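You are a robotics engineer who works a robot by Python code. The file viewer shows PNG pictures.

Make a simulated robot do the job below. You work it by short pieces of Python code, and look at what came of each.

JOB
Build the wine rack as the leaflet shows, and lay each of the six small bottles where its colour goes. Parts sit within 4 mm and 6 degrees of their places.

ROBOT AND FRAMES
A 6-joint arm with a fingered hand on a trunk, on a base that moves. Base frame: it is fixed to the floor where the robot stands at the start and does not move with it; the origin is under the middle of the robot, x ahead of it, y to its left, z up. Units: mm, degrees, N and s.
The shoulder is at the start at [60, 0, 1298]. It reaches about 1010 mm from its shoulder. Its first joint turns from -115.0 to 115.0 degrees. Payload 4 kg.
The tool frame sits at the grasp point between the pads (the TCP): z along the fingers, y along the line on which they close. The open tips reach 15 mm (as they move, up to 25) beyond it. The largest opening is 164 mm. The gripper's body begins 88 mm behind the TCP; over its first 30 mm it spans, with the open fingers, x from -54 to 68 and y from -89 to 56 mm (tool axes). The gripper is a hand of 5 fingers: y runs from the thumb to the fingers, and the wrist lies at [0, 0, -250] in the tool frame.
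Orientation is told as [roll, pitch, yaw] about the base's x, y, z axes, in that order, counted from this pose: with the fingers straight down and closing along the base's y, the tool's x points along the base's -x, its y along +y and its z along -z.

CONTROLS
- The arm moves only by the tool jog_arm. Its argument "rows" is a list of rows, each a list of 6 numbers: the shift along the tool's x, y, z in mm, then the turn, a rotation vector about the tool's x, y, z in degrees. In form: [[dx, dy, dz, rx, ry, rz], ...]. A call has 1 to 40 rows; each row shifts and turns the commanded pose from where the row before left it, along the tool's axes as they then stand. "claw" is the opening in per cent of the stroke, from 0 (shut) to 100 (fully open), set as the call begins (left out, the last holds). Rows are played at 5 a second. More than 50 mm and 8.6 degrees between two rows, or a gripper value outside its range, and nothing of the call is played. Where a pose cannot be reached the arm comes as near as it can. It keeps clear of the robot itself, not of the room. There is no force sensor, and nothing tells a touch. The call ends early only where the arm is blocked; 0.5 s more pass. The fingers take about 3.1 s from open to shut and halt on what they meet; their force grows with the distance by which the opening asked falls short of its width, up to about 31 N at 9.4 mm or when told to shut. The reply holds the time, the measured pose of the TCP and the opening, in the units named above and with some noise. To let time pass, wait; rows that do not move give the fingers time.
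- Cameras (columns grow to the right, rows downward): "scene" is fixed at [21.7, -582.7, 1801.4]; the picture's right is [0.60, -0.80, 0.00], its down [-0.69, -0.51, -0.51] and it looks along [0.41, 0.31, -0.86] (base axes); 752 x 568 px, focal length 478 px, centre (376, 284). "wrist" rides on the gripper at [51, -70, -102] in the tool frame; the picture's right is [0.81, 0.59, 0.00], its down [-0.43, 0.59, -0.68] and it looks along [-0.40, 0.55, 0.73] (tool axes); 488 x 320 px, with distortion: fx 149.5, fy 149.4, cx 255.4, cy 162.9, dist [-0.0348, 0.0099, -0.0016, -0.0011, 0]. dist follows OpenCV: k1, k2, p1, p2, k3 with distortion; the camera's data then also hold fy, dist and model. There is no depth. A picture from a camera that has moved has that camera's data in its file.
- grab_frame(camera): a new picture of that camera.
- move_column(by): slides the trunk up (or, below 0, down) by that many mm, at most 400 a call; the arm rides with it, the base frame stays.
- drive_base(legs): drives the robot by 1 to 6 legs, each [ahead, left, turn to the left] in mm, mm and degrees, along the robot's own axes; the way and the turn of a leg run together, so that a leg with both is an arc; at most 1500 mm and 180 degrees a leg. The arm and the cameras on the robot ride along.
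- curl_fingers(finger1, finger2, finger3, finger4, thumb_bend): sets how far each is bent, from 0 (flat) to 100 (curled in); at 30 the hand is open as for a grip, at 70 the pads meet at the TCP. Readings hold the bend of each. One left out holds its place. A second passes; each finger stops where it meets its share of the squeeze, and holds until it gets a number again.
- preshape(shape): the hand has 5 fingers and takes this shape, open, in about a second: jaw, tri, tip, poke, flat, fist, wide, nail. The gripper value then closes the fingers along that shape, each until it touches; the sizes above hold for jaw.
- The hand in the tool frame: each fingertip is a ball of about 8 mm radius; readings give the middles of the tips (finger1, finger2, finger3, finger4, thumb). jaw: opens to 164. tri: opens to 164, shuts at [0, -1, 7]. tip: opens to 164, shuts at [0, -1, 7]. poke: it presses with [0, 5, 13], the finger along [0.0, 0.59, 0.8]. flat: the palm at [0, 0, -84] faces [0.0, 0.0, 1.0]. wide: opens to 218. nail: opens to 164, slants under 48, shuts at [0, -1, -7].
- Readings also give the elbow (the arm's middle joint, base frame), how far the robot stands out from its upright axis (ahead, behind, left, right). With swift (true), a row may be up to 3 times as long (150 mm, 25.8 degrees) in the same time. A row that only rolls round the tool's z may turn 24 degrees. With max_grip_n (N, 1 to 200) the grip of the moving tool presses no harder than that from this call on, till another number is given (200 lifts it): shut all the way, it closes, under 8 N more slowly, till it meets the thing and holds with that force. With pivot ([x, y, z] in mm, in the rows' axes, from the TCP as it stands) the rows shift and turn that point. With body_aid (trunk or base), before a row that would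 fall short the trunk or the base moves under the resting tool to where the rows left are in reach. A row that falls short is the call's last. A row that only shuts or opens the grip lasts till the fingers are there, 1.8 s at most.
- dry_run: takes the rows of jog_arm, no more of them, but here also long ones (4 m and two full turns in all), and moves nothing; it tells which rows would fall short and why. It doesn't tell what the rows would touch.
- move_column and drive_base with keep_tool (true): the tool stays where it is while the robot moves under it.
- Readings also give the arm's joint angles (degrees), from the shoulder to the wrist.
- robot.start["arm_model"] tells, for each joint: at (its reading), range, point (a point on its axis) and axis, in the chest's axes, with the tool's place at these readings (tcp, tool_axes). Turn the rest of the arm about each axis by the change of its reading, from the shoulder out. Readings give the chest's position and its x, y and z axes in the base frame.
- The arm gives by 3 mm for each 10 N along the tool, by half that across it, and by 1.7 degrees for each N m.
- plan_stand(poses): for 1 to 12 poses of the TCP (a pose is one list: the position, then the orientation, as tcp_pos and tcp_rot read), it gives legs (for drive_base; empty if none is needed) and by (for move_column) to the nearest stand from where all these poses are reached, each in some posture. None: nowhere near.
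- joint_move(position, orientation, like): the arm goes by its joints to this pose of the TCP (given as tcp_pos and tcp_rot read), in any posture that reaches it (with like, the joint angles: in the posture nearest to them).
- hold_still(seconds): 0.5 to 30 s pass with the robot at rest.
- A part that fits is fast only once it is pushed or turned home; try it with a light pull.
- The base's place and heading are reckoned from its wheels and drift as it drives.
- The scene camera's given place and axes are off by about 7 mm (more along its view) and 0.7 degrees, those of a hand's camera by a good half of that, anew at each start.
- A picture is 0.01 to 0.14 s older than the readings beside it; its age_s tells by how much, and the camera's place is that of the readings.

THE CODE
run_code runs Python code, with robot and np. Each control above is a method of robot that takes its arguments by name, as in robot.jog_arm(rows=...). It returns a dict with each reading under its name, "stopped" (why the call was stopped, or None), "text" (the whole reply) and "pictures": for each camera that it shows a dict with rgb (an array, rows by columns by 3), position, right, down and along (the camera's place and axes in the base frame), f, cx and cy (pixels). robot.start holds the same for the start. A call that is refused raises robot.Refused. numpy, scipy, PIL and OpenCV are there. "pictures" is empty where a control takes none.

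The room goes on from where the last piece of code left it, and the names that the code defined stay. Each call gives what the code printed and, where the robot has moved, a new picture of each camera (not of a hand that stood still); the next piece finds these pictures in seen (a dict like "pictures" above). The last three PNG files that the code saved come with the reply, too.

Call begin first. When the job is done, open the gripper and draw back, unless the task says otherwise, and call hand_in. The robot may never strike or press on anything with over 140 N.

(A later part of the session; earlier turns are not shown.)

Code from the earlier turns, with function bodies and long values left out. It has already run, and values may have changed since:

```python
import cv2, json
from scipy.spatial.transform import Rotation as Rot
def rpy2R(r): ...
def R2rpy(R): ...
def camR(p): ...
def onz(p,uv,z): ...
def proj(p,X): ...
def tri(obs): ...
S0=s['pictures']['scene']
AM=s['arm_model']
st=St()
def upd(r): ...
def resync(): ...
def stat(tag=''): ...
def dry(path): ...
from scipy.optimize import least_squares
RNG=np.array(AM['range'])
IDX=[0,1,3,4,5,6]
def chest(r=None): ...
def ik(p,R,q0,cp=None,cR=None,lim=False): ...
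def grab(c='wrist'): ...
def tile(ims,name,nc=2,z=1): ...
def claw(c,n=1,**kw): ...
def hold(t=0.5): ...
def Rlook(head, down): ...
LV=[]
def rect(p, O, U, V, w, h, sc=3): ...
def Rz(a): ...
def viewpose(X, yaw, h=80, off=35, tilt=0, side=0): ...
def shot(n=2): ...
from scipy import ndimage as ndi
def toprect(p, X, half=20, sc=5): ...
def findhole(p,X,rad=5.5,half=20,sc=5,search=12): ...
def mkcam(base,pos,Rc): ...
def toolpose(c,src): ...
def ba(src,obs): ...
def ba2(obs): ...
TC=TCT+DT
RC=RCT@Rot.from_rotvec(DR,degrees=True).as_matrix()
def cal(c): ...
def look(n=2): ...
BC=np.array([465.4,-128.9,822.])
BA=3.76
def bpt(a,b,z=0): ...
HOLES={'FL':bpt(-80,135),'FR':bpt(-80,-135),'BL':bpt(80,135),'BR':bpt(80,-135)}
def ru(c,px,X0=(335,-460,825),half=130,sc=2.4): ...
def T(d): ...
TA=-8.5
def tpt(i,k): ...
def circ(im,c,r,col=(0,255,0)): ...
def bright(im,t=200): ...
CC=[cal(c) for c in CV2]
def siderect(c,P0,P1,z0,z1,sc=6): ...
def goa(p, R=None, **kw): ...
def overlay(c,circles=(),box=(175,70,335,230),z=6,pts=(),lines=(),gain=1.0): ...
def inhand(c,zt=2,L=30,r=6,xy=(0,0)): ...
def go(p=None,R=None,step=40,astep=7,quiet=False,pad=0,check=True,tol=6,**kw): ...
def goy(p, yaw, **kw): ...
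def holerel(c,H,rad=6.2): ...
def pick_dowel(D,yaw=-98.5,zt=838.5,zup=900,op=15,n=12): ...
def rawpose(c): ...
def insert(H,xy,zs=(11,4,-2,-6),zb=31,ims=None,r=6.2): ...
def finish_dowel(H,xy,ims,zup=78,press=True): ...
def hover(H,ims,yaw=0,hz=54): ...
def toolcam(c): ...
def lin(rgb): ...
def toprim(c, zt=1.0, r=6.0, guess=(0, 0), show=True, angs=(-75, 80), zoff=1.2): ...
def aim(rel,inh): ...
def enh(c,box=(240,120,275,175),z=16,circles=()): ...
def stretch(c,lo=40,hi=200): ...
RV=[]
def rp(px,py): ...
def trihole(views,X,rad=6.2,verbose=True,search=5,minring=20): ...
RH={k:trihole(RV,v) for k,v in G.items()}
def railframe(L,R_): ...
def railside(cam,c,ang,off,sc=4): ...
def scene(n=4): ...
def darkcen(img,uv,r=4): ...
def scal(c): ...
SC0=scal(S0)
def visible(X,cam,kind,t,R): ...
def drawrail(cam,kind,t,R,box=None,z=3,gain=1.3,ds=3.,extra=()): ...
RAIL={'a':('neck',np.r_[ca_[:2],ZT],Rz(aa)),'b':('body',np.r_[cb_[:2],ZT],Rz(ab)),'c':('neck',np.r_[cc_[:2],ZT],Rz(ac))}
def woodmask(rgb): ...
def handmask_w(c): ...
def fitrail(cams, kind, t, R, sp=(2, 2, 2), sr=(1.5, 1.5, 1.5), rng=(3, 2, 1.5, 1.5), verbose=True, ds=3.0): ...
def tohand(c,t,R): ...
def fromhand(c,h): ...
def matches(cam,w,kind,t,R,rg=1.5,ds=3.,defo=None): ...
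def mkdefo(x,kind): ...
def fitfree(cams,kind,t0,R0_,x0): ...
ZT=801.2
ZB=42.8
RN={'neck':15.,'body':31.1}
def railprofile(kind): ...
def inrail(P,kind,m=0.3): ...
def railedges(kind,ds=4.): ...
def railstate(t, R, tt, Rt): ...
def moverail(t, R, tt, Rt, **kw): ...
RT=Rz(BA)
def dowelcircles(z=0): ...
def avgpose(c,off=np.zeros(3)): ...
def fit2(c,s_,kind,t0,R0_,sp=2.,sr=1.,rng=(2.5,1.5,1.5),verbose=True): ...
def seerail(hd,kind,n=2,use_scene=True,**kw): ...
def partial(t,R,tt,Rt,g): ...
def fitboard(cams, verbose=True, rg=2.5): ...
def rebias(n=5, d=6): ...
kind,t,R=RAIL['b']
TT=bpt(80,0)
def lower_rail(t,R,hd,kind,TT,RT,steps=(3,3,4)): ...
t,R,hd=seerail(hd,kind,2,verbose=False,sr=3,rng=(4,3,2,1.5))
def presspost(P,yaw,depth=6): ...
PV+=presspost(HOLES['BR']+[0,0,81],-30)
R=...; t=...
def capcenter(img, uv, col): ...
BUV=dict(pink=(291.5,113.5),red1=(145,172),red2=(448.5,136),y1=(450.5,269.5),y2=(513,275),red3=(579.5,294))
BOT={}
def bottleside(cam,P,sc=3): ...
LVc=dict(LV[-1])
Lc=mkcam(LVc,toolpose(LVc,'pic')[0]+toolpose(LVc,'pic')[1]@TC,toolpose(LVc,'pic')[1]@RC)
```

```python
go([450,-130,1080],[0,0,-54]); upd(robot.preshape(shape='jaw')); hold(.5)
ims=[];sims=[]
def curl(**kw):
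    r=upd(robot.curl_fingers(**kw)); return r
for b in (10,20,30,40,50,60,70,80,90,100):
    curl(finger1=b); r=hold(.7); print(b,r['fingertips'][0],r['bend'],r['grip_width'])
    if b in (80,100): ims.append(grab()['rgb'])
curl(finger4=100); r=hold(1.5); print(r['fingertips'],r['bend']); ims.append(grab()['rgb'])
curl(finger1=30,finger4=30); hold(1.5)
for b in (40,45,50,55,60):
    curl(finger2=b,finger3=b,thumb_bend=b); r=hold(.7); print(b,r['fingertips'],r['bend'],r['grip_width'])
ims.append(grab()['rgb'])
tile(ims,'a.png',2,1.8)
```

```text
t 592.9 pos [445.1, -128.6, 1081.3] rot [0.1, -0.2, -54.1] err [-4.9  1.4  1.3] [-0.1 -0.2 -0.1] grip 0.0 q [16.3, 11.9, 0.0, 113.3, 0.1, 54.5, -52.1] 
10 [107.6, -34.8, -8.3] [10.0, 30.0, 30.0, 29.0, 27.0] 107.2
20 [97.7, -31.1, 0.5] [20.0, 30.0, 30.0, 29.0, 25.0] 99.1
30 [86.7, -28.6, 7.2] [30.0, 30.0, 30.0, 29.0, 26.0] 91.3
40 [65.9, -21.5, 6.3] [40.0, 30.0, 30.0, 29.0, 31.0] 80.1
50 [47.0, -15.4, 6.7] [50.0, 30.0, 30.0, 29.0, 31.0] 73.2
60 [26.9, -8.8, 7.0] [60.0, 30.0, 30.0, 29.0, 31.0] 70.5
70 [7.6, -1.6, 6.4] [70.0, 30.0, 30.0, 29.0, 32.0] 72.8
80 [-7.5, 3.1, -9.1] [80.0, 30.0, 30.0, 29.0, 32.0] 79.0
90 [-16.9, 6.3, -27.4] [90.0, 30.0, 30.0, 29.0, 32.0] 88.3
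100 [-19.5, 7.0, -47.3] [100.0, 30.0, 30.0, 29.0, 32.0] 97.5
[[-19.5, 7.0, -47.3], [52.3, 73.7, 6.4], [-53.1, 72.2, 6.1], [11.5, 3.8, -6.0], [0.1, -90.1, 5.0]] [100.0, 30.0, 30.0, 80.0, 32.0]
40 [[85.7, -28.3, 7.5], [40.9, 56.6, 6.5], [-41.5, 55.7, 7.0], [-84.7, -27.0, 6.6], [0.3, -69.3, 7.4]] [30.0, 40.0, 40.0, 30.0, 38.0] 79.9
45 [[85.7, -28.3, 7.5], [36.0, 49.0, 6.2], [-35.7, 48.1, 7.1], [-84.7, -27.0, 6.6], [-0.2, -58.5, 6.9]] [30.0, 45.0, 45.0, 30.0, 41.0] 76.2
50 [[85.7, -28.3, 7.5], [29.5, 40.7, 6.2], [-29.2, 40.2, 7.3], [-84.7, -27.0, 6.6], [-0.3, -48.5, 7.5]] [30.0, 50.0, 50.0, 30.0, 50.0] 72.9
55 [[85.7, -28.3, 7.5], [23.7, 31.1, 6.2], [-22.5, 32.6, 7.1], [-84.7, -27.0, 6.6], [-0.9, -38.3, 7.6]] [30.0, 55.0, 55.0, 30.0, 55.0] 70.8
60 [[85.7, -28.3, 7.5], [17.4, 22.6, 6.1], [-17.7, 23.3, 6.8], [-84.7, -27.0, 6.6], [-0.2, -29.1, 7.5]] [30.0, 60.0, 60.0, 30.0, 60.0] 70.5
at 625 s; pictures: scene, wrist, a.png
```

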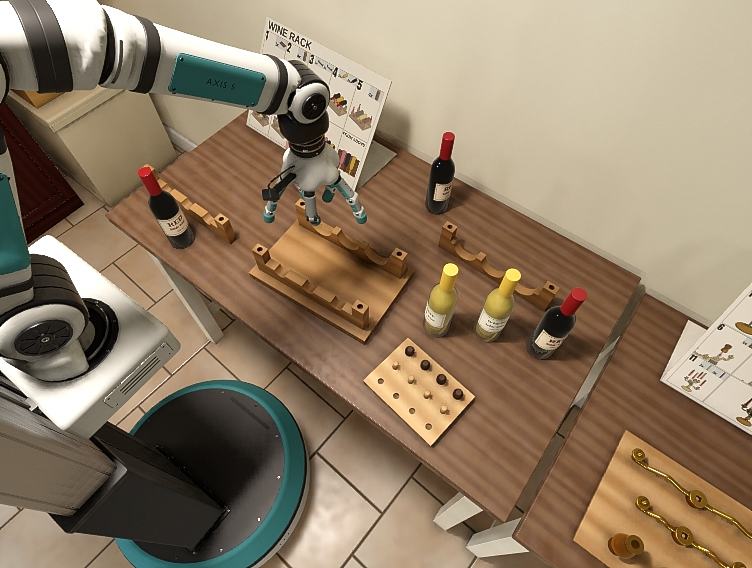

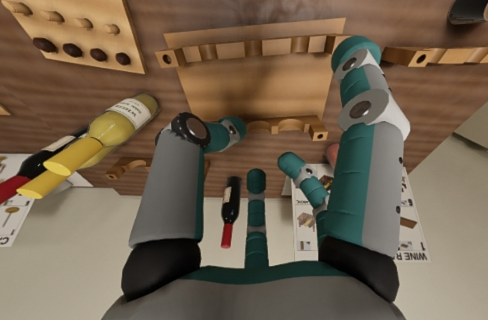

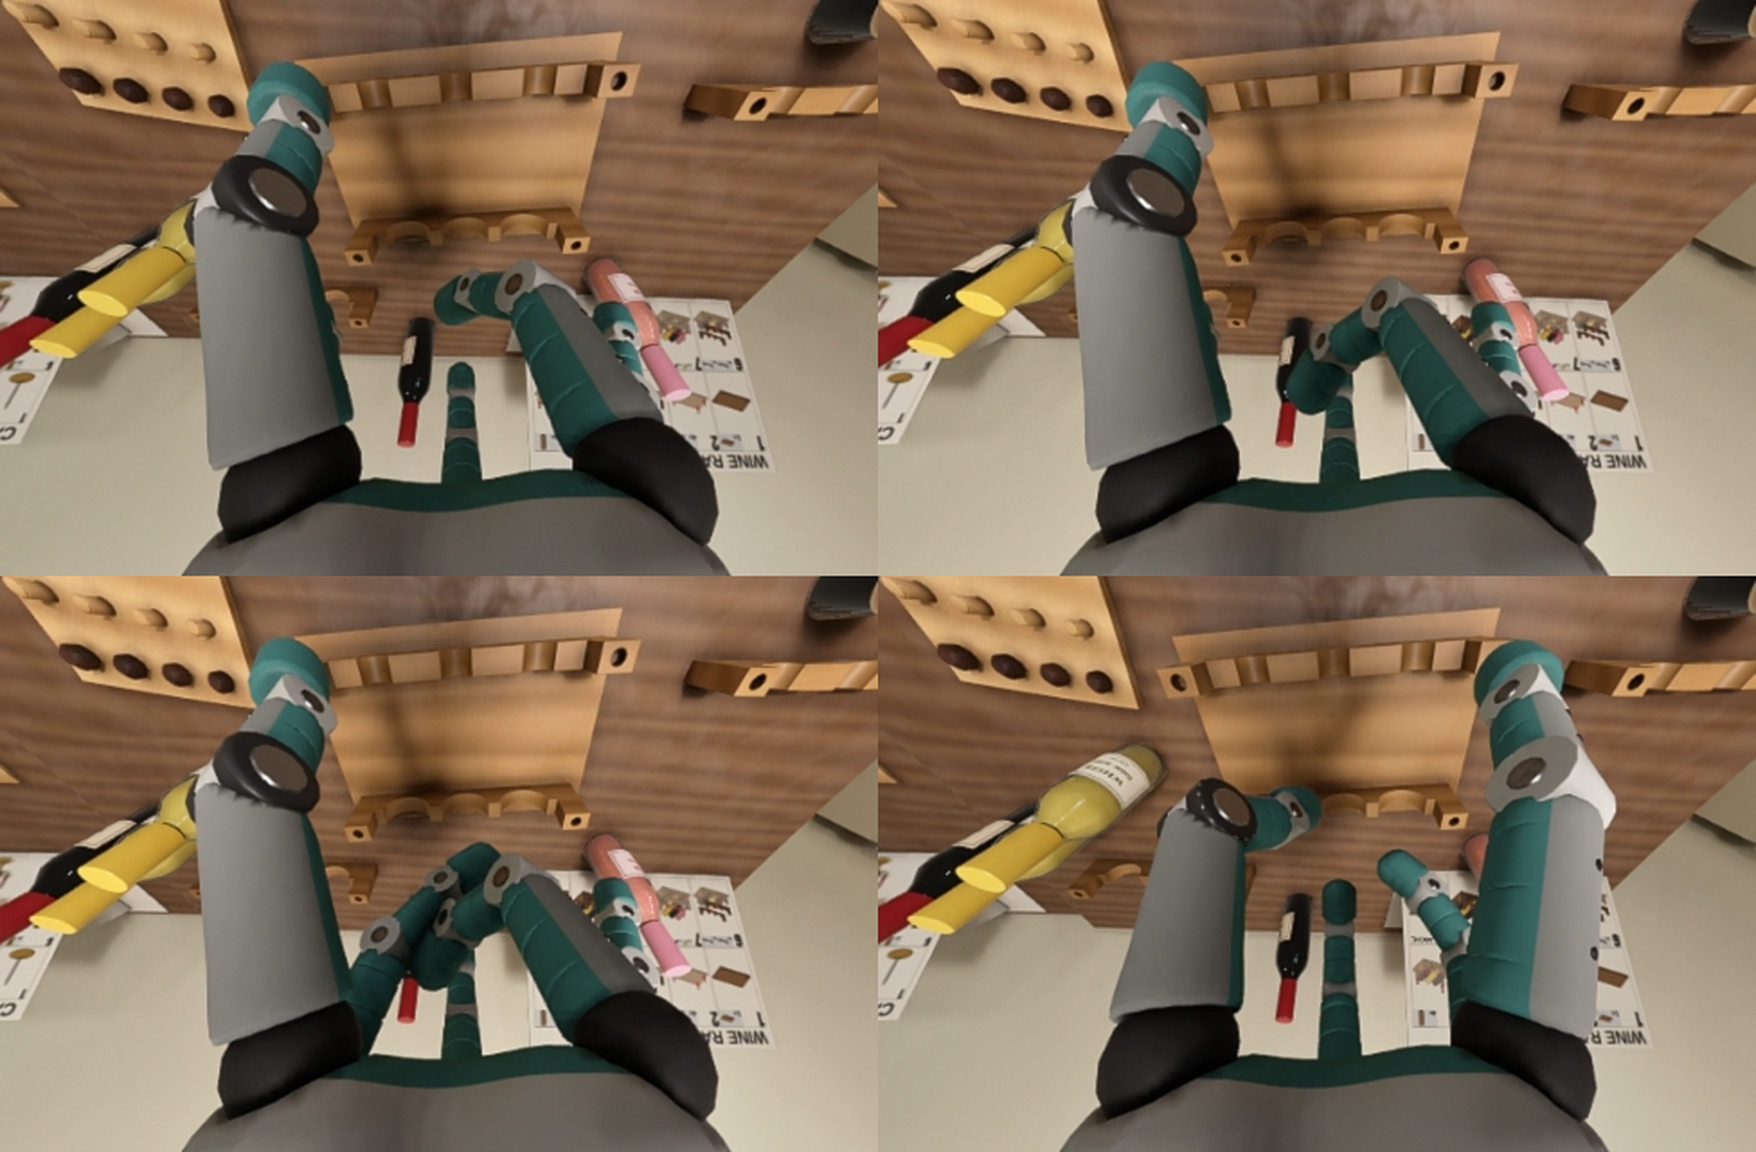

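```python
for k in BOT: BOT[k]=onz(SC0,BUV[k],ZT+239.5); BOT[k][2]=ZT
print(BOT)
BENDS=[0,10,20,30,40,50,60,70,80,90,100]; BR_=[118.5,113,102.5,90.5,69.5,49.5,28.5,8,-8,-18,-20.7]; BZ_=[-11,-8.3,.5,7,7,7,7,7,-9,-27.4,-47.3]
FA=np.radians([-18,54,126,198,-90])
def r2bend(r): return float(np.interp(-r,-np.array(BR_),BENDS))
def finger_pts(k,b,n=9):
    r=np.interp(b,BENDS,BR_);z=np.interp(b,BENDS,BZ_); B=np.array([48.5,-90]);T_=np.array([r,z]);d=T_-B;L=min(np.linalg.norm(d),106.4)
    a=np.arctan2(d[0],d[1])+np.arccos((51.5**2+L**2-55.1**2)/(2*51.5*L)); K=B+51.5*np.array([np.sin(a),np.cos(a)])
    e=(T_-K)/np.linalg.norm(T_-K); M_=K+e*31.8+np.array([-e[1],e[0]])*2.5*(1 if b<72 else 0)
    P=np.concatenate([np.linspace(B,K,n),np.linspace(K,M_,6),np.linspace(M_,T_,6)]); rad=np.r_[np.full(n,10.),np.full(12,8.3)]
    return np.c_[P[:,0]*np.cos(FA[k]),P[:,0]*np.sin(FA[k]),P[:,1],rad]
def hand_pts(bends):
    P=[finger_pts(k,b) for k,b in enumerate(bends)]; lab=sum([[n]*len(p) for n,p in zip(['f1','f2','f3','f4','th'],P)],[])
    th=np.linspace(0,2*np.pi,15,endpoint=False)
    for z,r,q in((-100,42,16),(-120,40,17),(-145,28,20)): P.append(np.c_[r*np.cos(th),r*np.sin(th),np.full(15,z),np.full(15,q)]); lab+=['palm']*15
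    P.append(np.array([[0,0,z,48.] for z in(-170,-195,-220)]+[[0,0,-250,58.]])); lab+=['wrist']*4
    P.append(np.array([[54,-74,-108,22.],[45,-62,-130,16],[33,-46,-150,16]])); lab+=['cam']*3
    return np.concatenate(P),np.array(lab)
def sd_box(P,c,h,R=np.eye(3)):
    q=np.abs((P-c)@R)-h; return np.linalg.norm(np.clip(q,0,None),axis=1)+np.minimum(q.max(1),0)
PH=np.array([0,130,140,150,160,170,178,239.5]);PR=np.array([29,29,28.3,25.8,21.3,16.3,13.2,13.2])
def sd_bottle(P,b,ax=np.array([0,0,1.])):
    h=(P-b)@ax; r=np.linalg.norm(P-b-np.outer(h,ax),axis=1); hs=np.linspace(0,239.5,61); rs=np.interp(hs,PH,PR)
    d=np.hypot(np.clip(r[:,None]-rs,0,None),h[:,None]-hs).min(1); ins=(h>0)&(h<239.5)&(r<np.interp(h,PH,PR))
    return np.where(ins,r-np.interp(h,PH,PR),d)
def sd_rail(P,kind,t,R):
    Q=(P-t)@R; d=sd_box(Q,[0,0,ZB/2],[11,150,ZB/2])
    for yc in(-78,0,78): d=np.maximum(d,RN[kind]-np.hypot(Q[:,1]-yc,Q[:,2]-ZB))
    return np.minimum.reduce([d]+[sd_box(Q,[0,y,40],[11,15,40]) for y in(-135,135)])
BC[2]=822.5
cd_,ad=railframe(RH['dL'],RH['dR'])
WORLD={'table':('box',[565,-400,ZT-20],[335,900,20],np.eye(3)),'board':('box',BC-[0,0,10.5],[110,165,10.5],Rz(BA)),'tray':('box',[350.6,-455.3,821],[70,95,21],Rz(TA)),
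 'wall':('box',[1005,0,1200],[100,2000,1200],np.eye(3)),'leaflet':('box',[775,200,937],[3,215,152],Rz(-2)@Rot.from_euler('y',29.5,degrees=True).as_matrix()),'leaffoot':('box',[795,200,802],[95,215,3],Rz(-2)),
 'front1':('rail','neck',bpt(-80,0),Rz(BA)),'back1':('rail','body',bpt(80,0),Rz(BA)),'c':('rail',*RAIL['c']),'d':('rail','body',np.r_[cd_[:2],ZT],Rz(ad))}
for k,b in BOT.items(): WORLD[k]=('bottle',b,np.array([0,0,1.]))
def sd(o,P): return sd_box(P,np.array(o[1]),np.array(o[2]),o[3]) if o[0]=='box' else sd_rail(P,*o[1:]) if o[0]=='rail' else sd_bottle(P,*o[1:])
def clear(P,lab,world,top=3):
    L=[]
    for k,o in world.items():
        d=sd(o,P[:,:3])-P[:,3]
        for n in np.unique(lab): L.append((round(float(d[lab==n].min()),1),str(n),k))
    return sorted(L)[:top]
def place_pts(P,p,R): return np.c_[P[:,:3]@R.T+p,P[:,3]]
NECK=Rz(BA)@[-1,0,0]
def slot(j,tier=0): return bpt(125,78*j,42.8-2+80*tier)      # foot of a lying bottle; j=+1 left
def placepose(j,tier,hg,lean,yb=-4,zb=2):
    R=Rot.from_rotvec(-NECK*lean,degrees=True).as_matrix()@rpy2R([0,0,BA]); return slot(j,tier)+NECK*hg-R@[0,yb,zb],R
for j,nb in((-1,()),(0,(-1,)),(1,(0,)),(0,(1,)),(-1,(0,))):
    W={k:WORLD[k] for k in('board','front1','back1')}
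    for n in nb: W['nb']=('bottle',slot(n),NECK)
    for lean in(-25,-15,0,10,20):
        p,R=placepose(j,0,108,lean); P,lab=hand_pts([0,r2bend(46),r2bend(46),100,r2bend(45)])
        print(j,nb,lean,R[:,2],clear(place_pts(P,p,R),lab,W))
```

```text
{'pink': array([646.4, 118.5, 801.2]), 'red1': array([323.2, 242.4, 801.2]), 'red2': array([ 800.5, -213.7,  801.2]), 'y1': array([ 498.9, -404.8,  801.2]), 'y2': array([ 558.4, -503.6,  801.2]), 'red3': array([ 593.7, -618.9,  801.2])}
-1 () -25 [ 0.  -0.4 -0.9] [(7.4, 'f3', 'back1'), (10.2, 'f1', 'front1'), (10.6, 'f2', 'board')]
-1 () -15 [ 0.  -0.3 -1. ] [(6.3, 'f1', 'front1'), (11.6, 'f3', 'back1'), (17.0, 'f2', 'board')]
-1 () 0 [ 0.  0. -1.] [(2.2, 'f1', 'front1'), (14.9, 'f3', 'back1'), (27.5, 'f2', 'board')]
-1 () 10 [-0.   0.2 -1. ] [(-1.3, 'f1', 'front1'), (16.2, 'f3', 'back1'), (20.5, 'th', 'board')]
-1 () 20 [-0.   0.3 -0.9] [(-6.2, 'f1', 'front1'), (13.8, 'th', 'board'), (14.8, 'f4', 'back1')]
0 (-1,) -25 [ 0.  -0.4 -0.9] [(3.5, 'th', 'nb'), (7.4, 'f3', 'back1'), (10.6, 'f2', 'board')]
0 (-1,) -15 [ 0.  -0.3 -1. ] [(0.3, 'th', 'nb'), (11.3, 'f1', 'front1'), (11.6, 'f3', 'back1')]
0 (-1,) 0 [ 0.  0. -1.] [(-4.0, 'th', 'nb'), (3.7, 'f1', 'front1'), (14.9, 'f3', 'back1')]
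0 (-1,) 10 [-0.   0.2 -1. ] [(-11.2, 'th', 'nb'), (-1.3, 'f1', 'front1'), (16.2, 'f3', 'back1')]
0 (-1,) 20 [-0.   0.3 -0.9] [(-20.9, 'th', 'nb'), (-5.0, 'f1', 'front1'), (13.8, 'th', 'board')]
1 (0,) -25 [ 0.  -0.4 -0.9] [(1.3, 'f3', 'back1'), (3.5, 'th', 'nb'), (10.6, 'f2', 'board')]
1 (0,) -15 [ 0.  -0.3 -1. ] [(0.3, 'th', 'nb'), (1.2, 'f3', 'back1'), (11.3, 'f1', 'front1')]
1 (0,) 0 [ 0.  0. -1.] [(-4.0, 'th', 'nb'), (2.6, 'f3', 'back1'), (3.7, 'f1', 'front1')]
1 (0,) 10 [-0.   0.2 -1. ] [(-11.2, 'th', 'nb'), (-1.3, 'f1', 'front1'), (7.1, 'f3', 'back1')]
1 (0,) 20 [-0.   0.3 -0.9] [(-20.9, 'th', 'nb'), (-5.0, 'f1', 'front1'), (9.5, 'f3', 'back1')]
0 (1,) -25 [ 0.  -0.4 -0.9] [(-23.0, 'f3', 'nb'), (-20.3, 'f2', 'nb'), (7.4, 'f3', 'back1')]
0 (1,) -15 [ 0.  -0.3 -1. ] [(-13.0, 'f3', 'nb'), (-11.5, 'f2', 'nb'), (11.3, 'f1', 'front1')]
0 (1,) 0 [ 0.  0. -1.] [(-3.0, 'f3', 'nb'), (-2.4, 'f2', 'nb'), (3.7, 'f1', 'front1')]
0 (1,) 10 [-0.   0.2 -1. ] [(-1.3, 'f1', 'front1'), (-0.6, 'f3', 'nb'), (-0.3, 'f2', 'nb')]
0 (1,) 20 [-0.   0.3 -0.9] [(-5.0, 'f1', 'front1'), (1.5, 'f3', 'nb'), (1.8, 'f2', 'nb')]
-1 (0,) -25 [ 0.  -0.4 -0.9] [(-23.0, 'f3', 'nb'), (-20.3, 'f2', 'nb'), (7.4, 'f3', 'back1')]
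-1 (0,) -15 [ 0.  -0.3 -1. ] [(-13.0, 'f3', 'nb'), (-11.5, 'f2', 'nb'), (6.3, 'f1', 'front1')]
-1 (0,) 0 [ 0.  0. -1.] [(-3.0, 'f3', 'nb'), (-2.4, 'f2', 'nb'), (2.2, 'f1', 'front1')]
-1 (0,) 10 [-0.   0.2 -1. ] [(-1.3, 'f1', 'front1'), (-0.6, 'f3', 'nb'), (-0.3, 'f2', 'nb')]
-1 (0,) 20 [-0.   0.3 -0.9] [(-6.2, 'f1', 'front1'), (1.5, 'f3', 'nb'), (1.8, 'f2', 'nb')]
at 625 s; pictures: none, as the robot has not moved
```

```python
from scipy.optimize import brentq
def bend_for(k,yb,zb,hg,gap):
    b0=np.array([-hg,yb,zb]); ax=np.array([1.,0,0])
    def g(b): P=finger_pts(k,b); return (sd_bottle(P[:,:3],b0,ax)-P[:,3]).min()-gap
    return brentq(g,25,64)
import itertools
def evalslot(j,nb,hg,yb,zb,lean,b1,gi=1.5,go_=5,tier=0):
    W={k:WORLD[k] for k in('board','front1','back1')}
    for n in nb: W['nb%d'%n]=('bottle',slot(n),NECK)
    gf=gi if j+1 in nb else go_; gt=gi if j-1 in nb else go_
    bs=[b1,bend_for(1,yb,zb,hg,gf),bend_for(2,yb,zb,hg,gf),100,bend_for(4,yb,zb,hg,gt)]
    p,R=placepose(j,tier,hg,lean,yb,zb); P,lab=hand_pts(bs); k=(lab!='wrist')&(lab!='palm'); P=place_pts(P[k],p,R)
    W['own']=('bottle',slot(j),NECK); c=[x for x in clear(P,lab[k],W,8) if not(x[2]=='own' and x[1] in('f2','f3','th'))]
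    return c[:3],np.round(bs,1)
for j,nb in((1,()),(0,(1,)),(-1,(0,)),(-1,()),(0,(-1,)),(1,(0,))):
    res=[]
    for hg,yb,zb,lean,b1 in itertools.product((108,),(-4,2),(3,),(-32,-25,-15,0,8,16),(0,31)):
        c,bs=evalslot(j,nb,hg,yb,zb,lean,b1); res.append((c[0][0],yb,zb,lean,b1,c,bs))
    res.sort(key=lambda x:-x[0]); print('slot',j,'neighbour',nb)
    for x in res[:3]: print('   ',x)
```

```text
slot 1 neighbour ()
    (2.9, -4, 3, 0, 0, [(2.9, 'f3', 'back1'), (4.6, 'f1', 'front1'), (5.1, 'f4', 'own')], array([  0. ,  51.4,  51.1, 100. ,  51.6]))
    (2.4, 2, 3, 0, 0, [(2.4, 'f3', 'back1'), (4.6, 'f1', 'front1'), (6.3, 'f4', 'own')], array([  0. ,  47.9,  47.5, 100. ,  54.5]))
    (1.6, -4, 3, -32, 0, [(1.6, 'f3', 'back1'), (5.1, 'f4', 'own'), (6.8, 'f3', 'board')], array([  0. ,  51.4,  51.1, 100. ,  51.6]))
slot 0 neighbour (1,)
    (0.4, -4, 3, 8, 0, [(0.4, 'f1', 'front1'), (1.9, 'f3', 'nb1'), (2.2, 'f2', 'nb1')], array([  0. ,  53.3,  53.2, 100. ,  51.6]))
    (0.2, 2, 3, 0, 0, [(0.2, 'f3', 'nb1'), (1.2, 'f2', 'nb1'), (4.6, 'f1', 'front1')], array([  0. ,  50. ,  49.7, 100. ,  54.5]))
    (-0.3, 2, 3, 8, 0, [(-0.3, 'f1', 'front1'), (2.1, 'f3', 'nb1'), (2.9, 'f2', 'nb1')], array([  0. ,  50. ,  49.7, 100. ,  54.5]))
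slot -1 neighbour (0,)
    (0.1, -4, 3, 8, 0, [(0.1, 'f1', 'front1'), (1.9, 'f3', 'nb0'), (2.2, 'f2', 'nb0')], array([  0. ,  53.3,  53.2, 100. ,  51.6]))
    (-0.7, -4, 3, 0, 0, [(-0.7, 'f3', 'nb0'), (-0.2, 'f2', 'nb0'), (2.2, 'f1', 'front1')], array([  0. ,  53.3,  53.2, 100. ,  51.6]))
    (-3.6, 2, 3, 0, 0, [(-3.6, 'f1', 'front1'), (0.2, 'f3', 'nb0'), (1.2, 'f2', 'nb0')], array([  0. ,  50. ,  49.7, 100. ,  54.5]))
slot -1 neighbour ()
    (5.4, 2, 3, -25, 0, [(5.4, 'f1', 'front1'), (5.9, 'f3', 'back1'), (6.3, 'f4', 'own')], array([  0. ,  47.9,  47.5, 100. ,  54.5]))
    (5.3, 2, 3, -32, 0, [(5.3, 'f3', 'back1'), (6.3, 'f4', 'own'), (6.8, 'f3', 'board')], array([  0. ,  47.9,  47.5, 100. ,  54.5]))
    (5.1, -4, 3, -32, 0, [(5.1, 'f4', 'own'), (6.8, 'f3', 'board'), (7.0, 'f2', 'board')], array([  0. ,  51.4,  51.1, 100. ,  51.6]))
slot 0 neighbour (-1,)
    (5.9, 2, 3, -25, 0, [(5.9, 'f3', 'back1'), (5.9, 'th', 'nb-1'), (6.3, 'f4', 'own')], array([  0. ,  47.9,  47.5, 100. ,  56.1]))
    (5.3, 2, 3, -32, 0, [(5.3, 'f3', 'back1'), (6.3, 'f4', 'own'), (6.8, 'f3', 'board')], array([  0. ,  47.9,  47.5, 100. ,  56.1]))
    (5.1, -4, 3, -32, 0, [(5.1, 'f4', 'own'), (6.8, 'f3', 'board'), (7.0, 'f2', 'board')], array([  0. ,  51.4,  51.1, 100. ,  53.3]))
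slot 1 neighbour (0,)
    (1.6, -4, 3, -32, 0, [(1.6, 'f3', 'back1'), (5.1, 'f4', 'own'), (6.8, 'f3', 'board')], array([  0. ,  51.4,  51.1, 100. ,  53.3]))
    (1.2, -4, 3, -25, 0, [(1.2, 'f3', 'back1'), (5.1, 'f4', 'own'), (5.9, 'th', 'nb0')], array([  0. ,  51.4,  51.1, 100. ,  53.3]))
    (0.9, -4, 3, -15, 0, [(0.9, 'f3', 'back1'), (2.9, 'th', 'nb0'), (5.1, 'f4', 'own')], array([  0. ,  51.4,  51.1, 100. ,  53.3]))
at 625 s; pictures: none, as the robot has not moved
```

```python
HG,YB,ZBG,LEAN=112,-2,3,-27
def Rside(head,pitch=0):
    z=np.array([np.cos(np.radians(head)),np.sin(np.radians(head)),0]); x=np.array([0,0,1.]); R=np.c_[x,np.cross(z,x),z]
    return R@Rot.from_euler('y',-pitch,degrees=True).as_matrix()
def grasppose(b,head,back=0):
    R=Rside(head); return b+[0,0,HG]-R@[0,YB,ZBG+back],R
def openb(g): return [0,bend_for(1,YB,ZBG,HG,g),bend_for(2,YB,ZBG,HG,g),100,bend_for(4,YB,ZBG,HG,g)]
print([np.round(openb(g),1) for g in (0,3,10)])
def arm_pts(q,cp,cR):
    # elbow, forearm and upper arm as balls
    T=np.eye(4);Ts=[]
    for i in range(7):
        a=np.array(AM['axis'][i],float)
        if np.linalg.norm(a)>.5:
            a/=np.linalg.norm(a); p=np.array(AM['point'][i]); R=Rot.from_rotvec(a*np.radians(q[i]-AM['at'][i])).as_matrix(); M=np.eye(4);M[:3,:3]=R;M[:3,3]=p-R@p; T=T@M
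        Ts.append(T.copy())
    pt=lambda i:cp+cR@(Ts[i][:3,:3]@AM['point'][i]+Ts[i][:3,3])
    P=np.concatenate([np.linspace(pt(3),pt(5),10)[:-1],np.linspace(pt(1),pt(3),6)])
    return np.c_[P,np.r_[np.linspace(75,52,9),np.full(6,80)]]
def plan(path,bends,world=None,q0=None,p0=None,Ra=None,cp=None,held=None,skip=(),verbose=True):
    world={k:v for k,v in (world or WORLD).items() if k not in skip}
    q=np.array(st.r['joint angles'] if q0 is None else q0,float); p0=st.p if p0 is None else np.array(p0,float); Ra=st.R if Ra is None else Ra
    cR=np.eye(3)
    if cp is None: cp,cR=chest()
    P,lab=hand_pts(bends)
    if held is not None: P=np.r_[P,held]; lab=np.r_[lab,['held']*len(held)]
    ok=True
    for p,R in path:
        p=np.array(p,float);R=rpy2R(R) if np.ndim(R)==1 else R; rv=Rot.from_matrix(Ra.T@R).as_rotvec()
        n=int(max(1,np.linalg.norm(p-p0)/25,np.degrees(np.linalg.norm(rv))/6))+1; m=999;em=0;dq=0;cl=(999,)
        for i in range(1,n+1):
            pi,Ri=p0+(p-p0)*i/n,Ra@Rot.from_rotvec(rv*i/n).as_matrix(); qn,e=ik(pi,Ri,q,cp,cR); dq=max(dq,np.abs(qn-q).max());q=qn
            mg=np.minimum(q-RNG[:,0],RNG[:,1]-q);mg[2]=999
            if mg.min()<m: m=mg.min();mj=int(mg.argmin())+1
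            em=max(em,e); A=arm_pts(q,cp,cR); W=np.r_[place_pts(P,pi,Ri),A]; lb=np.r_[lab,['arm']*len(A)]
            for k,o in world.items():
                if o[0]=='bottle' and np.min(np.linalg.norm(W[:,:3]-o[1]-o[2]*120,axis=1)-W[:,3])-125>cl[0]: continue
                d=sd(o,W[:,:3])-W[:,3]; j=d.argmin()
                if d[j]<cl[0]: cl=(round(float(d[j]),1),str(lb[j]),k)
        if verbose: print(p,'q',np.round(q[IDX]),'margin %.0f (j%d) err %.1f dq %.0f'%(m,mj,em,dq),cl)
        ok&=(m>1 and em<1 and cl[0]>0); p0,Ra=p,R
    return ok,q
def heldbottle(hg=None,yb=None,zb=None):
    hs=np.r_[np.linspace(20,135,8),155,175,195,212,228]; return np.c_[hs-(hg or HG),np.full(len(hs),YB if yb is None else yb),np.full(len(hs),ZBG if zb is None else zb),np.r_[np.full(8,29.),24,15,13.5,13.5,13.5]]
for head in (0,10,20,30):
    p,R=grasppose(BOT['red3'],head); P,lab=hand_pts(openb(10)); W={k:v for k,v in WORLD.items() if k!='red3'}
    print(head,clear(place_pts(P,p,R),lab,W),clear(place_pts(P,p-R[:,2]*70,R),lab,W))
```

```text
[array([  0. ,  53.2,  53. , 100. ,  55. ]), array([  0. ,  51.6,  51.2, 100. ,  53.5]), array([  0. ,  47.6,  46.9, 100. ,  50.2])]
0 [(8.8, 'th', 'y2'), (41.6, 'cam', 'y2'), (42.0, 'wrist', 'tray')] [(37.4, 'palm', 'tray'), (37.5, 'th', 'y2'), (48.2, 'f4', 'tray')]
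10 [(21.0, 'th', 'y2'), (54.0, 'wrist', 'table'), (54.9, 'palm', 'table')] [(51.5, 'th', 'y2'), (54.0, 'wrist', 'table'), (54.9, 'palm', 'table')]
20 [(33.0, 'th', 'y2'), (54.0, 'wrist', 'table'), (54.9, 'palm', 'table')] [(54.0, 'wrist', 'table'), (54.9, 'palm', 'table'), (55.9, 'f4', 'table')]
30 [(36.7, 'th', 'y2'), (54.0, 'wrist', 'table'), (54.9, 'palm', 'table')] [(54.0, 'wrist', 'table'), (54.9, 'palm', 'table'), (55.9, 'f4', 'table')]
at 625 s; pictures: none, as the robot has not moved
```

```python
def Rhp(head,down):  # bottle-carrying attitude: tool z on this heading, 'down' degrees under the horizontal, x up/forward
    return Rside(head)@Rot.from_euler('y',-down,degrees=True).as_matrix()
print(Rhp(0,90)[:,2],Rhp(0,90)[:,0],R2rpy(Rhp(0,90)))
cp=np.array([-61,-330,1197.])
pg,Rg=grasppose(BOT['red3'],8); pre=pg-Rg[:,2]*70
p0=np.array([450,-450,1160.]); R0_=rpy2R([0,0,165]); q0,_=ik(p0,R0_,[15,10,0,110,0,60,90],cp,np.eye(3)); print(q0)
path=[([500,-560,1170],Rhp(-25,60)),([530,-600,1150],Rhp(-28,0)),(pre+[0,0,200],Rg),(pre,Rg),(pg,Rg)]
ok,q=plan(path,openb(10),q0=q0,p0=p0,Ra=R0_,cp=cp)
print('other branch')
path=[([500,-600,1170],Rhp(0,60)),(pre+[0,0,200],Rg),(pre,Rg),(pg,Rg)]
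ok,q=plan(path,openb(10),q0=q0,p0=p0,Ra=R0_,cp=cp)
```

```text
[ 0.  0. -1.] [1. 0. 0.] [  0.   0. 180.]
[ 15.1   7.1   0.  107.4   0.1  65.5  89.9]
[ 500. -560. 1170.] q [ 25.   2. 117.  -0.  31.  90.] margin 20 (j2) err 0.0 dq 6 (106.7, 'th', 'y1')
[ 530. -600. 1150.] q [ 26.  21. 138.   2. -69.  89.] margin 8 (j4) err 0.0 dq 25 (94.8, 'f3', 'red3')
[ 521.6 -631.  1113.2] q [ 51.  35. 121. -61. -78. 111.] margin 3 (j6) err 0.0 dq 10 (70.4, 'f3', 'red3')
[ 521.6 -631.   913.2] q [ 51.  66. 106. -59. -86.  97.] margin -5 (j6) err 0.0 dq 3 (43.8, 'f3', 'red3')
[ 591.  -621.3  913.2] q [ 44.  67.  99. -52. -82. 101.] margin -3 (j6) err 0.0 dq 3 (5.4, 'f4', 'red3')
other branch
[ 500. -600. 1170.] q [ 36.   8. 110.  27.  40.  37.] margin 20 (j6) err 0.0 dq 10 (108.1, 'th', 'y1')
[ 521.6 -631.  1113.2] q [ 51.  35. 121. 119.  78. -69.] margin 3 (j6) err 0.0 dq 15 (70.4, 'f3', 'red3')
[ 521.6 -631.   913.2] q [ 51.  66. 106. 121.  86. -83.] margin -5 (j6) err 0.0 dq 3 (43.8, 'f3', 'red3')
[ 591.  -621.3  913.2] q [ 44.  67.  99. 128.  82. -79.] margin -4 (j6) err 0.0 dq 3 (5.4, 'f4', 'red3')
at 625 s; pictures: none, as the robot has not moved
```

```python
def bestq(p,R,cp,seeds):
    out=[]
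    for s_ in seeds:
        q,e=ik(p,R,s_,cp,np.eye(3)); mg=np.minimum(q-RNG[:,0],RNG[:,1]-q);mg[2]=999
        out.append((round(float(mg.min()),0) if e<1 else -99,np.round(q[IDX])))
    return max(out,key=lambda x:x[0])
pp,Rp=placepose(-1,0,HG,LEAN,YB,ZBG); print(pp,R2rpy(Rp))
for bx,by,z in itertools.product((-61,-140),(-330,-450,-550),(1197,1100)):
    cp=np.array([bx,by,z],float)
    print(cp,bestq(pre,Rg,cp,[[40,60,0,105,-40,-70,90]]),bestq(pre+[0,0,220],Rg,cp,[[40,30,0,120,-40,-70,90]]),bestq(pp,Rp,cp,[[-20,40,0,100,30,40,-90],[-20,40,0,100,-30,40,-50]]))
```

```text
[ 483.3 -202.7  865.1] [-27.    0.    3.8]
[ -61. -330. 1197.] (-5.0, array([ 51.,  66., 106., -59., -86.,  97.])) (4.0, array([ 51.,  32., 122., -62., -77., 113.])) (32.0, array([-27.,  47., 101., -34.,  49., -41.]))
[ -61. -330. 1100.] (-2.0, array([ 51.,  50., 115., -60., -83., 102.])) (10.0, array([ 51.,  19., 122., -65., -71., 125.])) (24.0, array([-27.,  35., 103., -30.,  57., -47.]))
[ -61. -450. 1197.] (-11.0, array([ 38.,  64., 120., -46., -92.,  88.])) (4.0, array([ 38.,  24., 137., -48., -77., 104.])) (23.0, array([-37.,  54.,  86., -26.,  58., -39.]))
[ -61. -450. 1100.] (-6.0, array([ 38.,  47., 129., -46., -87.,  93.])) (10.0, array([ 38.,   8., 137., -52., -67., 116.])) (15.0, array([-37.,  43.,  89., -25.,  66., -43.]))
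[ -61. -550. 1197.] (-18.0, array([ 23.,  64., 127., -31., -99.,  85.])) (2.0, array([ 23.,  20., 145., -32., -78.,  98.])) (12.0, array([-44.,  63.,  68., -22.,  69., -38.]))
[ -61. -550. 1100.] (-11.0, array([ 23.,  46., 137., -31., -92.,  89.])) (1.0, array([ 23.,   1., 146., -36., -62., 108.])) (6.0, array([-44.,  53.,  71., -21.,  75., -41.]))
[-140. -330. 1197.] (1.0, array([ 44.,  68.,  96., -53., -80., 102.])) (10.0, array([ 44.,  37., 111., -56., -71., 116.])) (26.0, array([-23.,  55.,  84., -31.,  55., -49.]))
[-140. -330. 1100.] (4.0, array([ 44.,  54., 105., -53., -77., 107.])) (16.0, array([ 44.,  25., 112., -60., -65., 126.])) (19.0, array([-23.,  44.,  87., -29.,  62., -54.]))
[-140. -450. 1197.] (-5.0, array([ 32.,  65., 109., -40., -86.,  94.])) (10.0, array([ 32.,  30., 125., -42., -71., 106.])) (16.0, array([-33.,  63.,  68., -26.,  65., -46.]))
[-140. -450. 1100.] (0.0, array([ 32.,  49., 119., -40., -81.,  98.])) (19.0, array([ 32.,  16., 126., -46., -62., 116.])) (9.0, array([-33.,  53.,  71., -25.,  72., -50.]))
[-140. -550. 1197.] (-9.0, array([ 18.,  64., 116., -26., -90.,  90.])) (10.0, array([ 18.,  26., 133., -28., -71., 100.])) (3.0, array([-40.,  74.,  45., -22.,  78., -46.]))
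[-140. -550. 1100.] (-3.0, array([ 18.,  47., 126., -26., -84.,  93.])) (14.0, array([ 18.,  11., 133., -31., -59., 108.])) (-2.0, array([-40.,  65.,  49., -22.,  83., -48.]))
at 625 s; pictures: none, as the robot has not moved
```

```python
for bx,by,z in itertools.product((-200,-250),(-250,-330),(1150,1080)):
    cp=np.array([bx,by,z],float); out=[]
    for b,h in (('red3',6),('y1',-15),('y2',-15)):
        p,R=grasppose(BOT[b],h,60); out.append(bestq(p,R,cp,[[30,60,0,105,-40,-70,90]])[0])
    for j in(-1,0,1):
        p,R=placepose(j,0,HG,LEAN,YB,ZBG); out.append((bestq(p,R,cp,[[-20,40,0,100,-30,40,-50]])[0],bestq(p+[0,0,130],R,cp,[[-20,40,0,100,-30,40,-50]])[0]))
    print(cp,out)
```

```text
[-200. -250. 1150.] [10.0, -10.0, 1.0, (23.0, 13.0), (18.0, 8.0), (12.0, 2.0)]
[-200. -250. 1080.] [12.0, -4.0, 7.0, (18.0, 6.0), (13.0, 1.0), (7.0, -5.0)]
[-200. -330. 1150.] [8.0, -11.0, -2.0, (17.0, 7.0), (11.0, 1.0), (3.0, -7.0)]
[-200. -330. 1080.] [11.0, -5.0, 4.0, (12.0, 1.0), (6.0, -5.0), (-2.0, -14.0)]
[-250. -250. 1150.] [15.0, -4.0, 7.0, (17.0, 8.0), (12.0, 2.0), (5.0, -5.0)]
[-250. -250. 1080.] [17.0, 2.0, 12.0, (12.0, 1.0), (7.0, -4.0), (0.0, -12.0)]
[-250. -330. 1150.] [13.0, -5.0, 4.0, (11.0, 1.0), (3.0, -6.0), (-99, -99)]
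[-250. -330. 1080.] [15.0, 1.0, 9.0, (6.0, -5.0), (-1.0, -13.0), (-99, -99)]
at 625 s; pictures: none, as the robot has not moved
```

```python
st.CR=np.eye(3); st.Ct=np.zeros(3)     # world = CR @ reported + Ct
def meas(r=None):
    r=r or st.r; return st.CR@np.array(r['tcp_pos'],float)+st.Ct,st.CR@rpy2R(r['tcp_rot'])
def chest(r=None):
    r=r or st.r; return st.CR@np.array(r['chest position'],float)+st.Ct,st.CR@np.array(r['chest axes'],float).T
def grab(c='wrist'):
    r=robot.grab_frame(camera=c); p=dict(r['pictures'][c])
    if c=='wrist': p=mkcam(p,st.CR@p['position']+st.Ct,st.CR@camR(p))
    return p
def stat(tag=''):
    r=st.r;p,R=meas()
    print(tag,'t',r['time_s'],'pos',p,'rot',R2rpy(R),'err',p-st.p,np.round(Rot.from_matrix(R@st.R.T).as_rotvec(degrees=True),1),'grip',r['grip_width'],'q',r['joint angles'],'STOP '+str(r['stopped']) if r['stopped'] else '')
def basepos():
    x,y,h=st.r['robot x, y, heading']; return (st.CR@[x,y,0]+st.Ct)[:2],h+np.degrees(np.arctan2(st.CR[1,0],st.CR[0,0]))
def drive_to(x,y,keep=False):
    b,h=basepos(); d=Rz(-h)@[x-b[0],y-b[1],0]; r=upd(robot.drive_base(legs=[[float(d[0]),float(d[1]),float(-h) if abs(h)>.7 else 0.]],keep_tool=keep)); hold(.5)
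    if r['stopped']: print(r['text'])
    resync(); print('base',basepos(),'tool',st.p,R2rpy(st.R))
def trunk_to(z,keep=True):
    p0,R0_=st.p.copy(),st.R.copy(); r=upd(robot.move_column(by=float(z-chest()[0][2]),keep_tool=keep)); hold(.5)
    if r['stopped']: print(r['text'])
    resync(); print('chest',chest()[0],'tool moved',st.p-p0)
def register(cs,rails,apply=True,rng=(6,4,2.5,1.5),occl=None):
    # wheel drift from the rack's rails as seen by the wrist camera (shift x, y and turn about the rack)
    y=np.zeros(3); piv=BC*[1,1,0]
    def wc(c,y): E=Rz(y[2]); return mkcam(c,E@(c['position']-piv)+piv+[y[0],y[1],0],E@camR(c))
    for rg in rng:
        M=[(c,t,R,matches(wc(c,y),1,kd,t,R,rg=rg)) for c in cs for kd,t,R in rails]; M=[m for m in M if m[3]]
        if occl: M=[(c,t,R,tuple([m[0]]+[a[occl(wc(c,y),m[1]@R.T+t)] for a in m[1:]])) for c,t,R,m in M]; M=[m for m in M if len(m[3][1])>2]
        def f(y):
            r_=np.concatenate([((proj(wc(c,y),m[1]@R.T+t)-m[2])*m[3]).sum(1)*m[4]/.6 for c,t,R,m in M]); return np.r_[np.sign(r_)*np.sqrt(np.log1p(r_**2)),y/[8,8,1]]
        so=least_squares(f,y); y=so.x
    print('drift',np.round(y,2).tolist(),'n',[len(m[3][1]) for m in M],'rms %.2f'%np.sqrt(np.mean(so.fun**2)))
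    if apply:
        E=Rz(y[2]); sh=piv-E@piv+[y[0],y[1],0]; st.CR=E@st.CR; st.Ct=E@st.Ct+sh; st.p=E@st.p+sh; st.R=E@st.R
    return [wc(c,y) for c in cs]
upd(robot.preshape(shape='jaw')); claw(4,2); hold(.5)
# the rails' places as built, from several views before driving
RK=[]
for p,yw in (([450,-130,1010],-54),([560,-170,1010],-54),([470,-130,1010],-234)):
    goy(p,yw,quiet=True); RK.append(look(2))
RAILS=[]
for kd,tt in (('neck',bpt(-80,0)),('body',bpt(80,0))):
    t,R=fitrail([(c,1) for c in RK],kd,tt,Rz(BA),sr=(.2,.2,.5)); railstate(t,R,tt,Rz(BA)); RAILS.append((kd,t,R))
goy([480,-130,1160],-180)
drive_to(-200,-250)
```

```text
n [447, 0, 185] d [1.44, 0.89, 1.08, -0.14, -0.09, 0.07] sd [0.05, 0.08, 0.13, 0.11, 0.08, 0.02] rms 0.74
  left [1.3 0.8 0.8] right [1.6 0.8 1.4] turn [-0.14, -0.09, 0.07]
n [91, 535, 591] d [0.15, 0.06, 1.59, 0.05, -0.18, 0.26] sd [0.03, 0.06, 0.1, 0.07, 0.06, 0.02] rms 0.55
  left [-0.4  0.1  1.7] right [0.8 0.1 1.5] turn [0.05, -0.18, 0.26]
 t 642.0 pos [ 478.5 -129.8 1162.9] rot [   0.2    0.1 -179.8] err [-1.5  0.2  2.9] [-0.2 -0.1  0.2] grip 6.0 q [15.2, 11.3, 0.0, 101.8, -0.1, 66.8, 74.7] 
base (array([-200.4, -242.7]), np.float64(0.1)) tool [ 336.6 -374.8 1162.2] [   0.2    0.1 -179.9]
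at 644 s; pictures: scene, wrist
```

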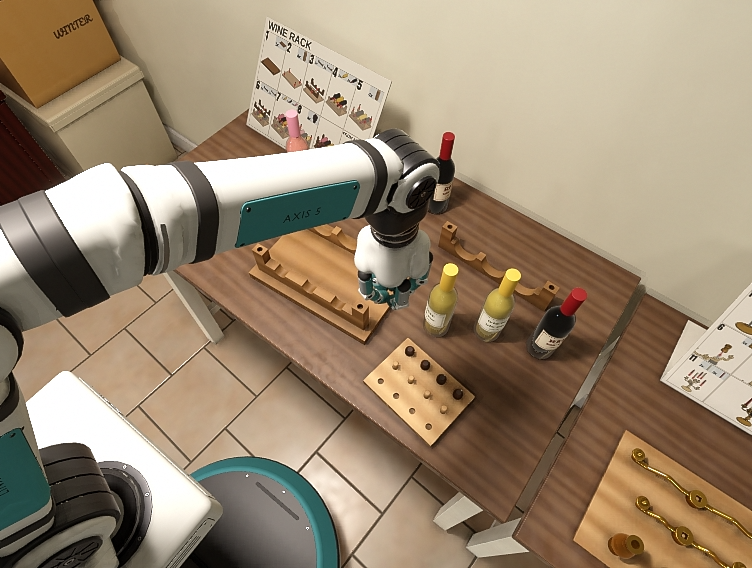

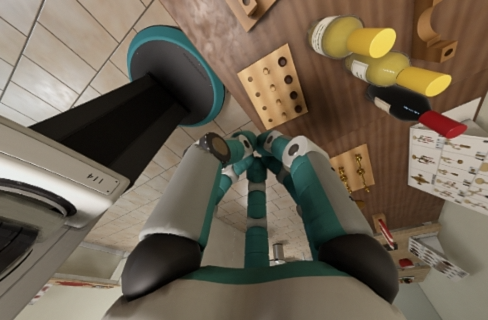

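```python
def reg_here(zz=1010):
    cs=[]
    for p,yw in (([470,-130,zz],-234),([500,-140,zz],-54)):
        goy(p,yw,quiet=True); cs.append(look(2))
    return register(cs,RAILS)
go([440,-200,1120]); cs=reg_here(); 
tile([drawrail(dict(c,rgb=drawrail(c,*RAILS[0],z=1,gain=1)),*RAILS[1],z=2) for c in cs],'a.png')
go([480,-200,1130]); BV=[]
for p,yw in (([520,-440,1130],-54),([560,-560,1130],-120),([500,-480,1130],-170)):
    goy(p,yw,quiet=True); BV.append(look(2))
tile([toprect(c,[545,-510,1040.7],150,2) for c in BV],'b.png',3)
```

```text
t 646.2 pos [ 441.2 -194.9 1120.6] rot [   0.4   -0.1 -179.9] err [1.2 5.1 0.6] [-0.2  0.2 -0. ] grip 6.0 q [-4.8, 27.0, 0.0, 85.9, -0.3, 67.1, 94.8] 
drift [0.05, -1.72, -0.09] n [125, 593, 180, 499] rms 0.57
 t 656.8 pos [ 481.6 -199.4 1131.4] rot [ -0.    0.1 -54. ] err [1.6 0.6 1.4] [0.1 0.1 0.1] grip 6.0 q [-3.9, 33.2, 0.0, 74.8, 0.3, 71.9, -32.3] 
Traceback (most recent call last):
  File "code79", line 11, in <module>
    goy(p,yw,quiet=True); BV.append(look(2))
    ~~~^^^^^^^^^^^^^^^^^
  File "code29", line 29, in goy
    raise RuntimeError('no way')
RuntimeError: no way
at 660 s; pictures: scene, wrist, a.png
```

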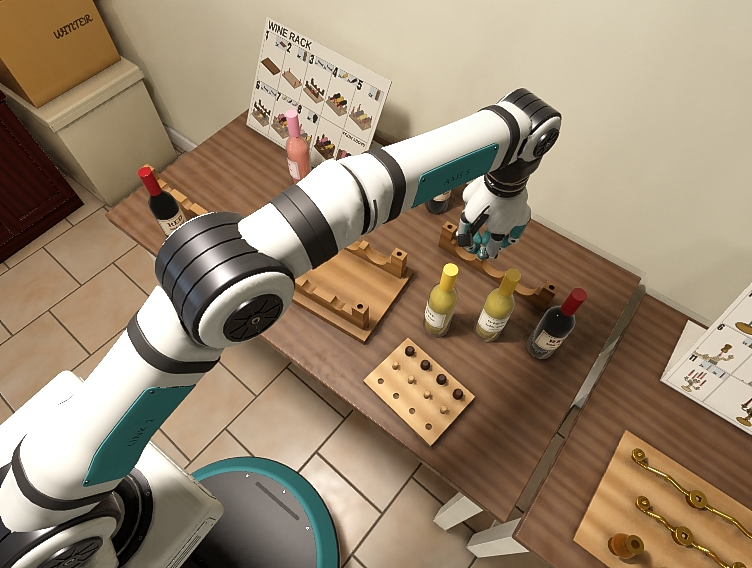

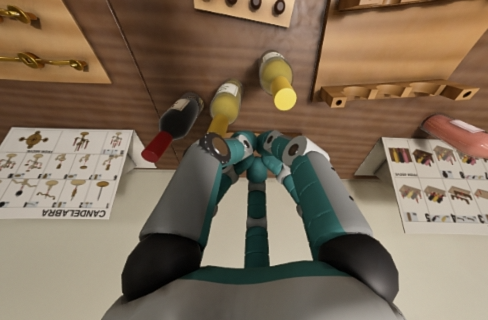

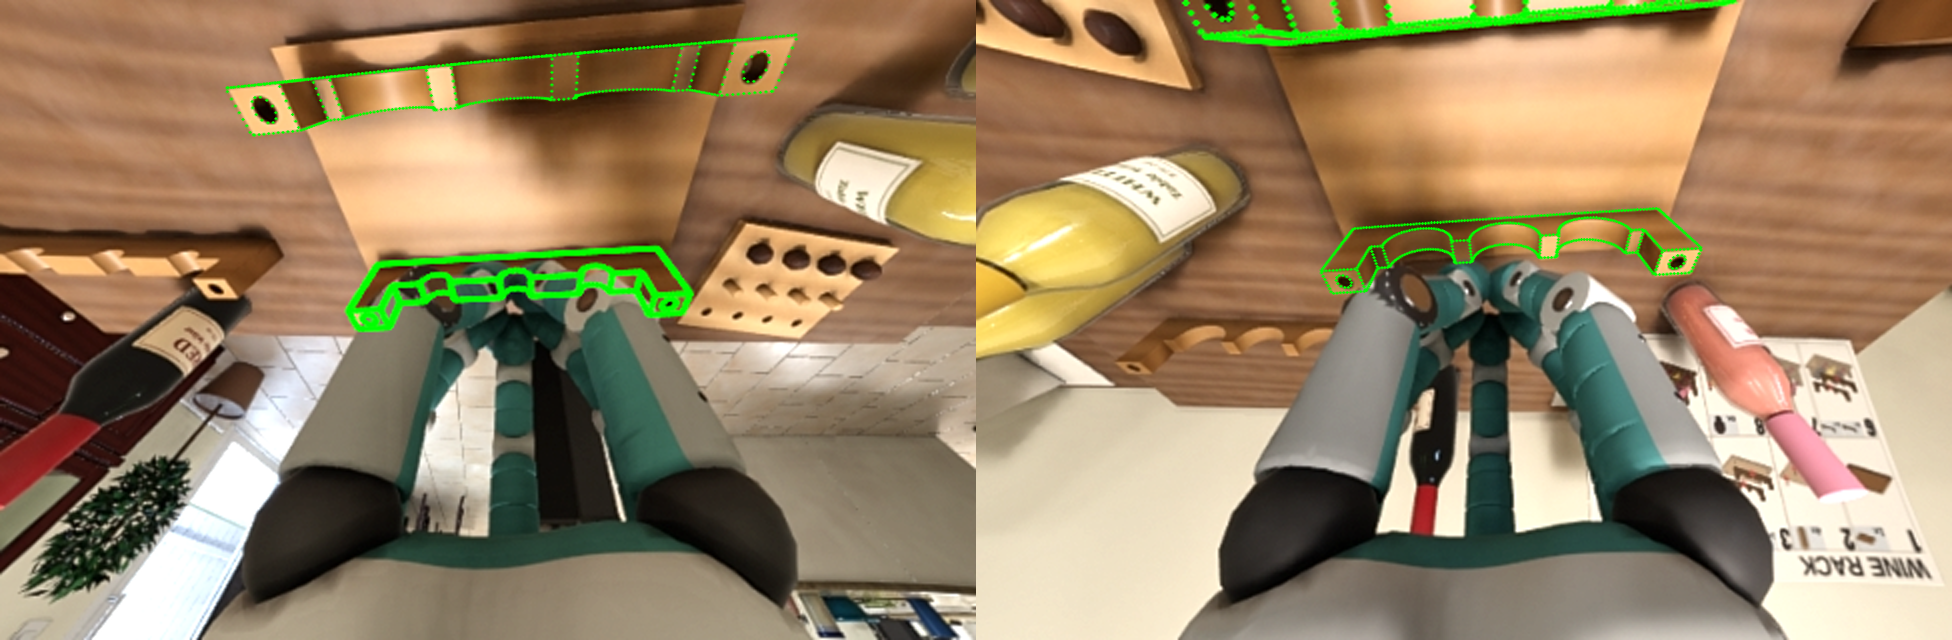

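```python
print(basepos(),st.r['robot x, y, heading'])
pathv=[([600,-560,1110],Rlook(-25,68)),([640,-640,1100],Rlook(-28,62))]
ok,q=plan(pathv,[67]*5)
if ok:
    for p in pathv: go(*p,quiet=True); BV.append(look(2))
def fitcap(cams,b,show=None):
    # top face of a standing bottle's cap: a bright disc of radius about 12.7
    X=np.r_[b[:2],ZT+239.5]; res=[]
    for c in cams:
        uv=proj(c,X)[0]
        if not(10<uv[0]<c['rgb'].shape[1]-10 and 8<uv[1]<c['rgb'].shape[0]-10) or ('tips' in c and handmask_w(c)[int(uv[1]),int(uv[0])]): continue
        im=toprect(c,X,24,5); f=ndi.gaussian_filter(im.astype(float),(2,2,0)); cc=np.array([120.,120]); th=np.linspace(0,2*np.pi,48,endpoint=False); rs=np.arange(8,18,.1)*5
        for it in range(3):
            pr=np.stack([ndi.map_coordinates(f[...,k],[cc[1]+np.outer(np.sin(th),rs),cc[0]+np.outer(np.cos(th),rs)],order=1) for k in range(3)],-1)
            g=np.linalg.norm(np.gradient(pr,axis=1),axis=2); w=np.clip(g-.6*g.max(1,keepdims=True),0,None); re=(w*rs).sum(1)/w.sum(1)
            P=cc+np.c_[np.cos(th),np.sin(th)]*re[:,None]; so=least_squares(lambda z:np.linalg.norm(P-z[:2],axis=1)-z[2],[*cc,64],loss='cauchy',f_scale=1.5); cc=so.x[:2]
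        Xn=X+[24-cc[1]/5,24-cc[0]/5,0]; res.append((c,proj(c,Xn)[0],Xn)); print('  cap',Xn,'r %.1f rms %.2f'%(so.x[2]/5,np.median(np.abs(so.fun))/5))
        if show is not None: circ(im,cc,so.x[2]); show.append(im)
    return res
sh=[]
for k in('y1','y2','red3'):
    print(k,BOT[k]); res=fitcap(BV+[SC0],BOT[k],sh)
    if len(res)>1: print(tri([r_[:2] for r_ in res]))
tile(sh,'a.png',6)
```

```text
(array([-200.5, -243.4]), np.float64(0.00938278583702383)) [-200.4, -242.7, 0.1]
[ 600. -560. 1110.] q [ 23.  53.  48.  -1.  57. -34.] margin 5 (j6) err 0.0 dq 4 (57.5, 'f1', 'y2')
[ 640. -640. 1100.] q [ 27.  74.  12.  -0.  65. -35.] margin 10 (j4) err 3.3 dq 15 (43.9, 'th', 'red3')
y1 [ 498.9 -404.8  801.2]
  cap [ 501.7 -403.6 1040.7] r 13.7 rms 0.04
  cap [ 499.9 -404.3 1040.7] r 14.0 rms 0.20
(array([ 503.9, -402.7, 1034.6]), [0.19, 0.13])
y2 [ 558.4 -503.6  801.2]
  cap [ 559.3 -503.1 1040.7] r 14.0 rms 0.12
red3 [ 593.7 -618.9  801.2]
  cap [ 594.5 -618.3 1040.7] r 13.6 rms 0.23
  cap [ 593.5 -618.8 1040.7] r 13.7 rms 0.19
(array([ 594.6, -618.8, 1039.9]), [0.26, 0.25])
at 660 s; pictures: a.png
```

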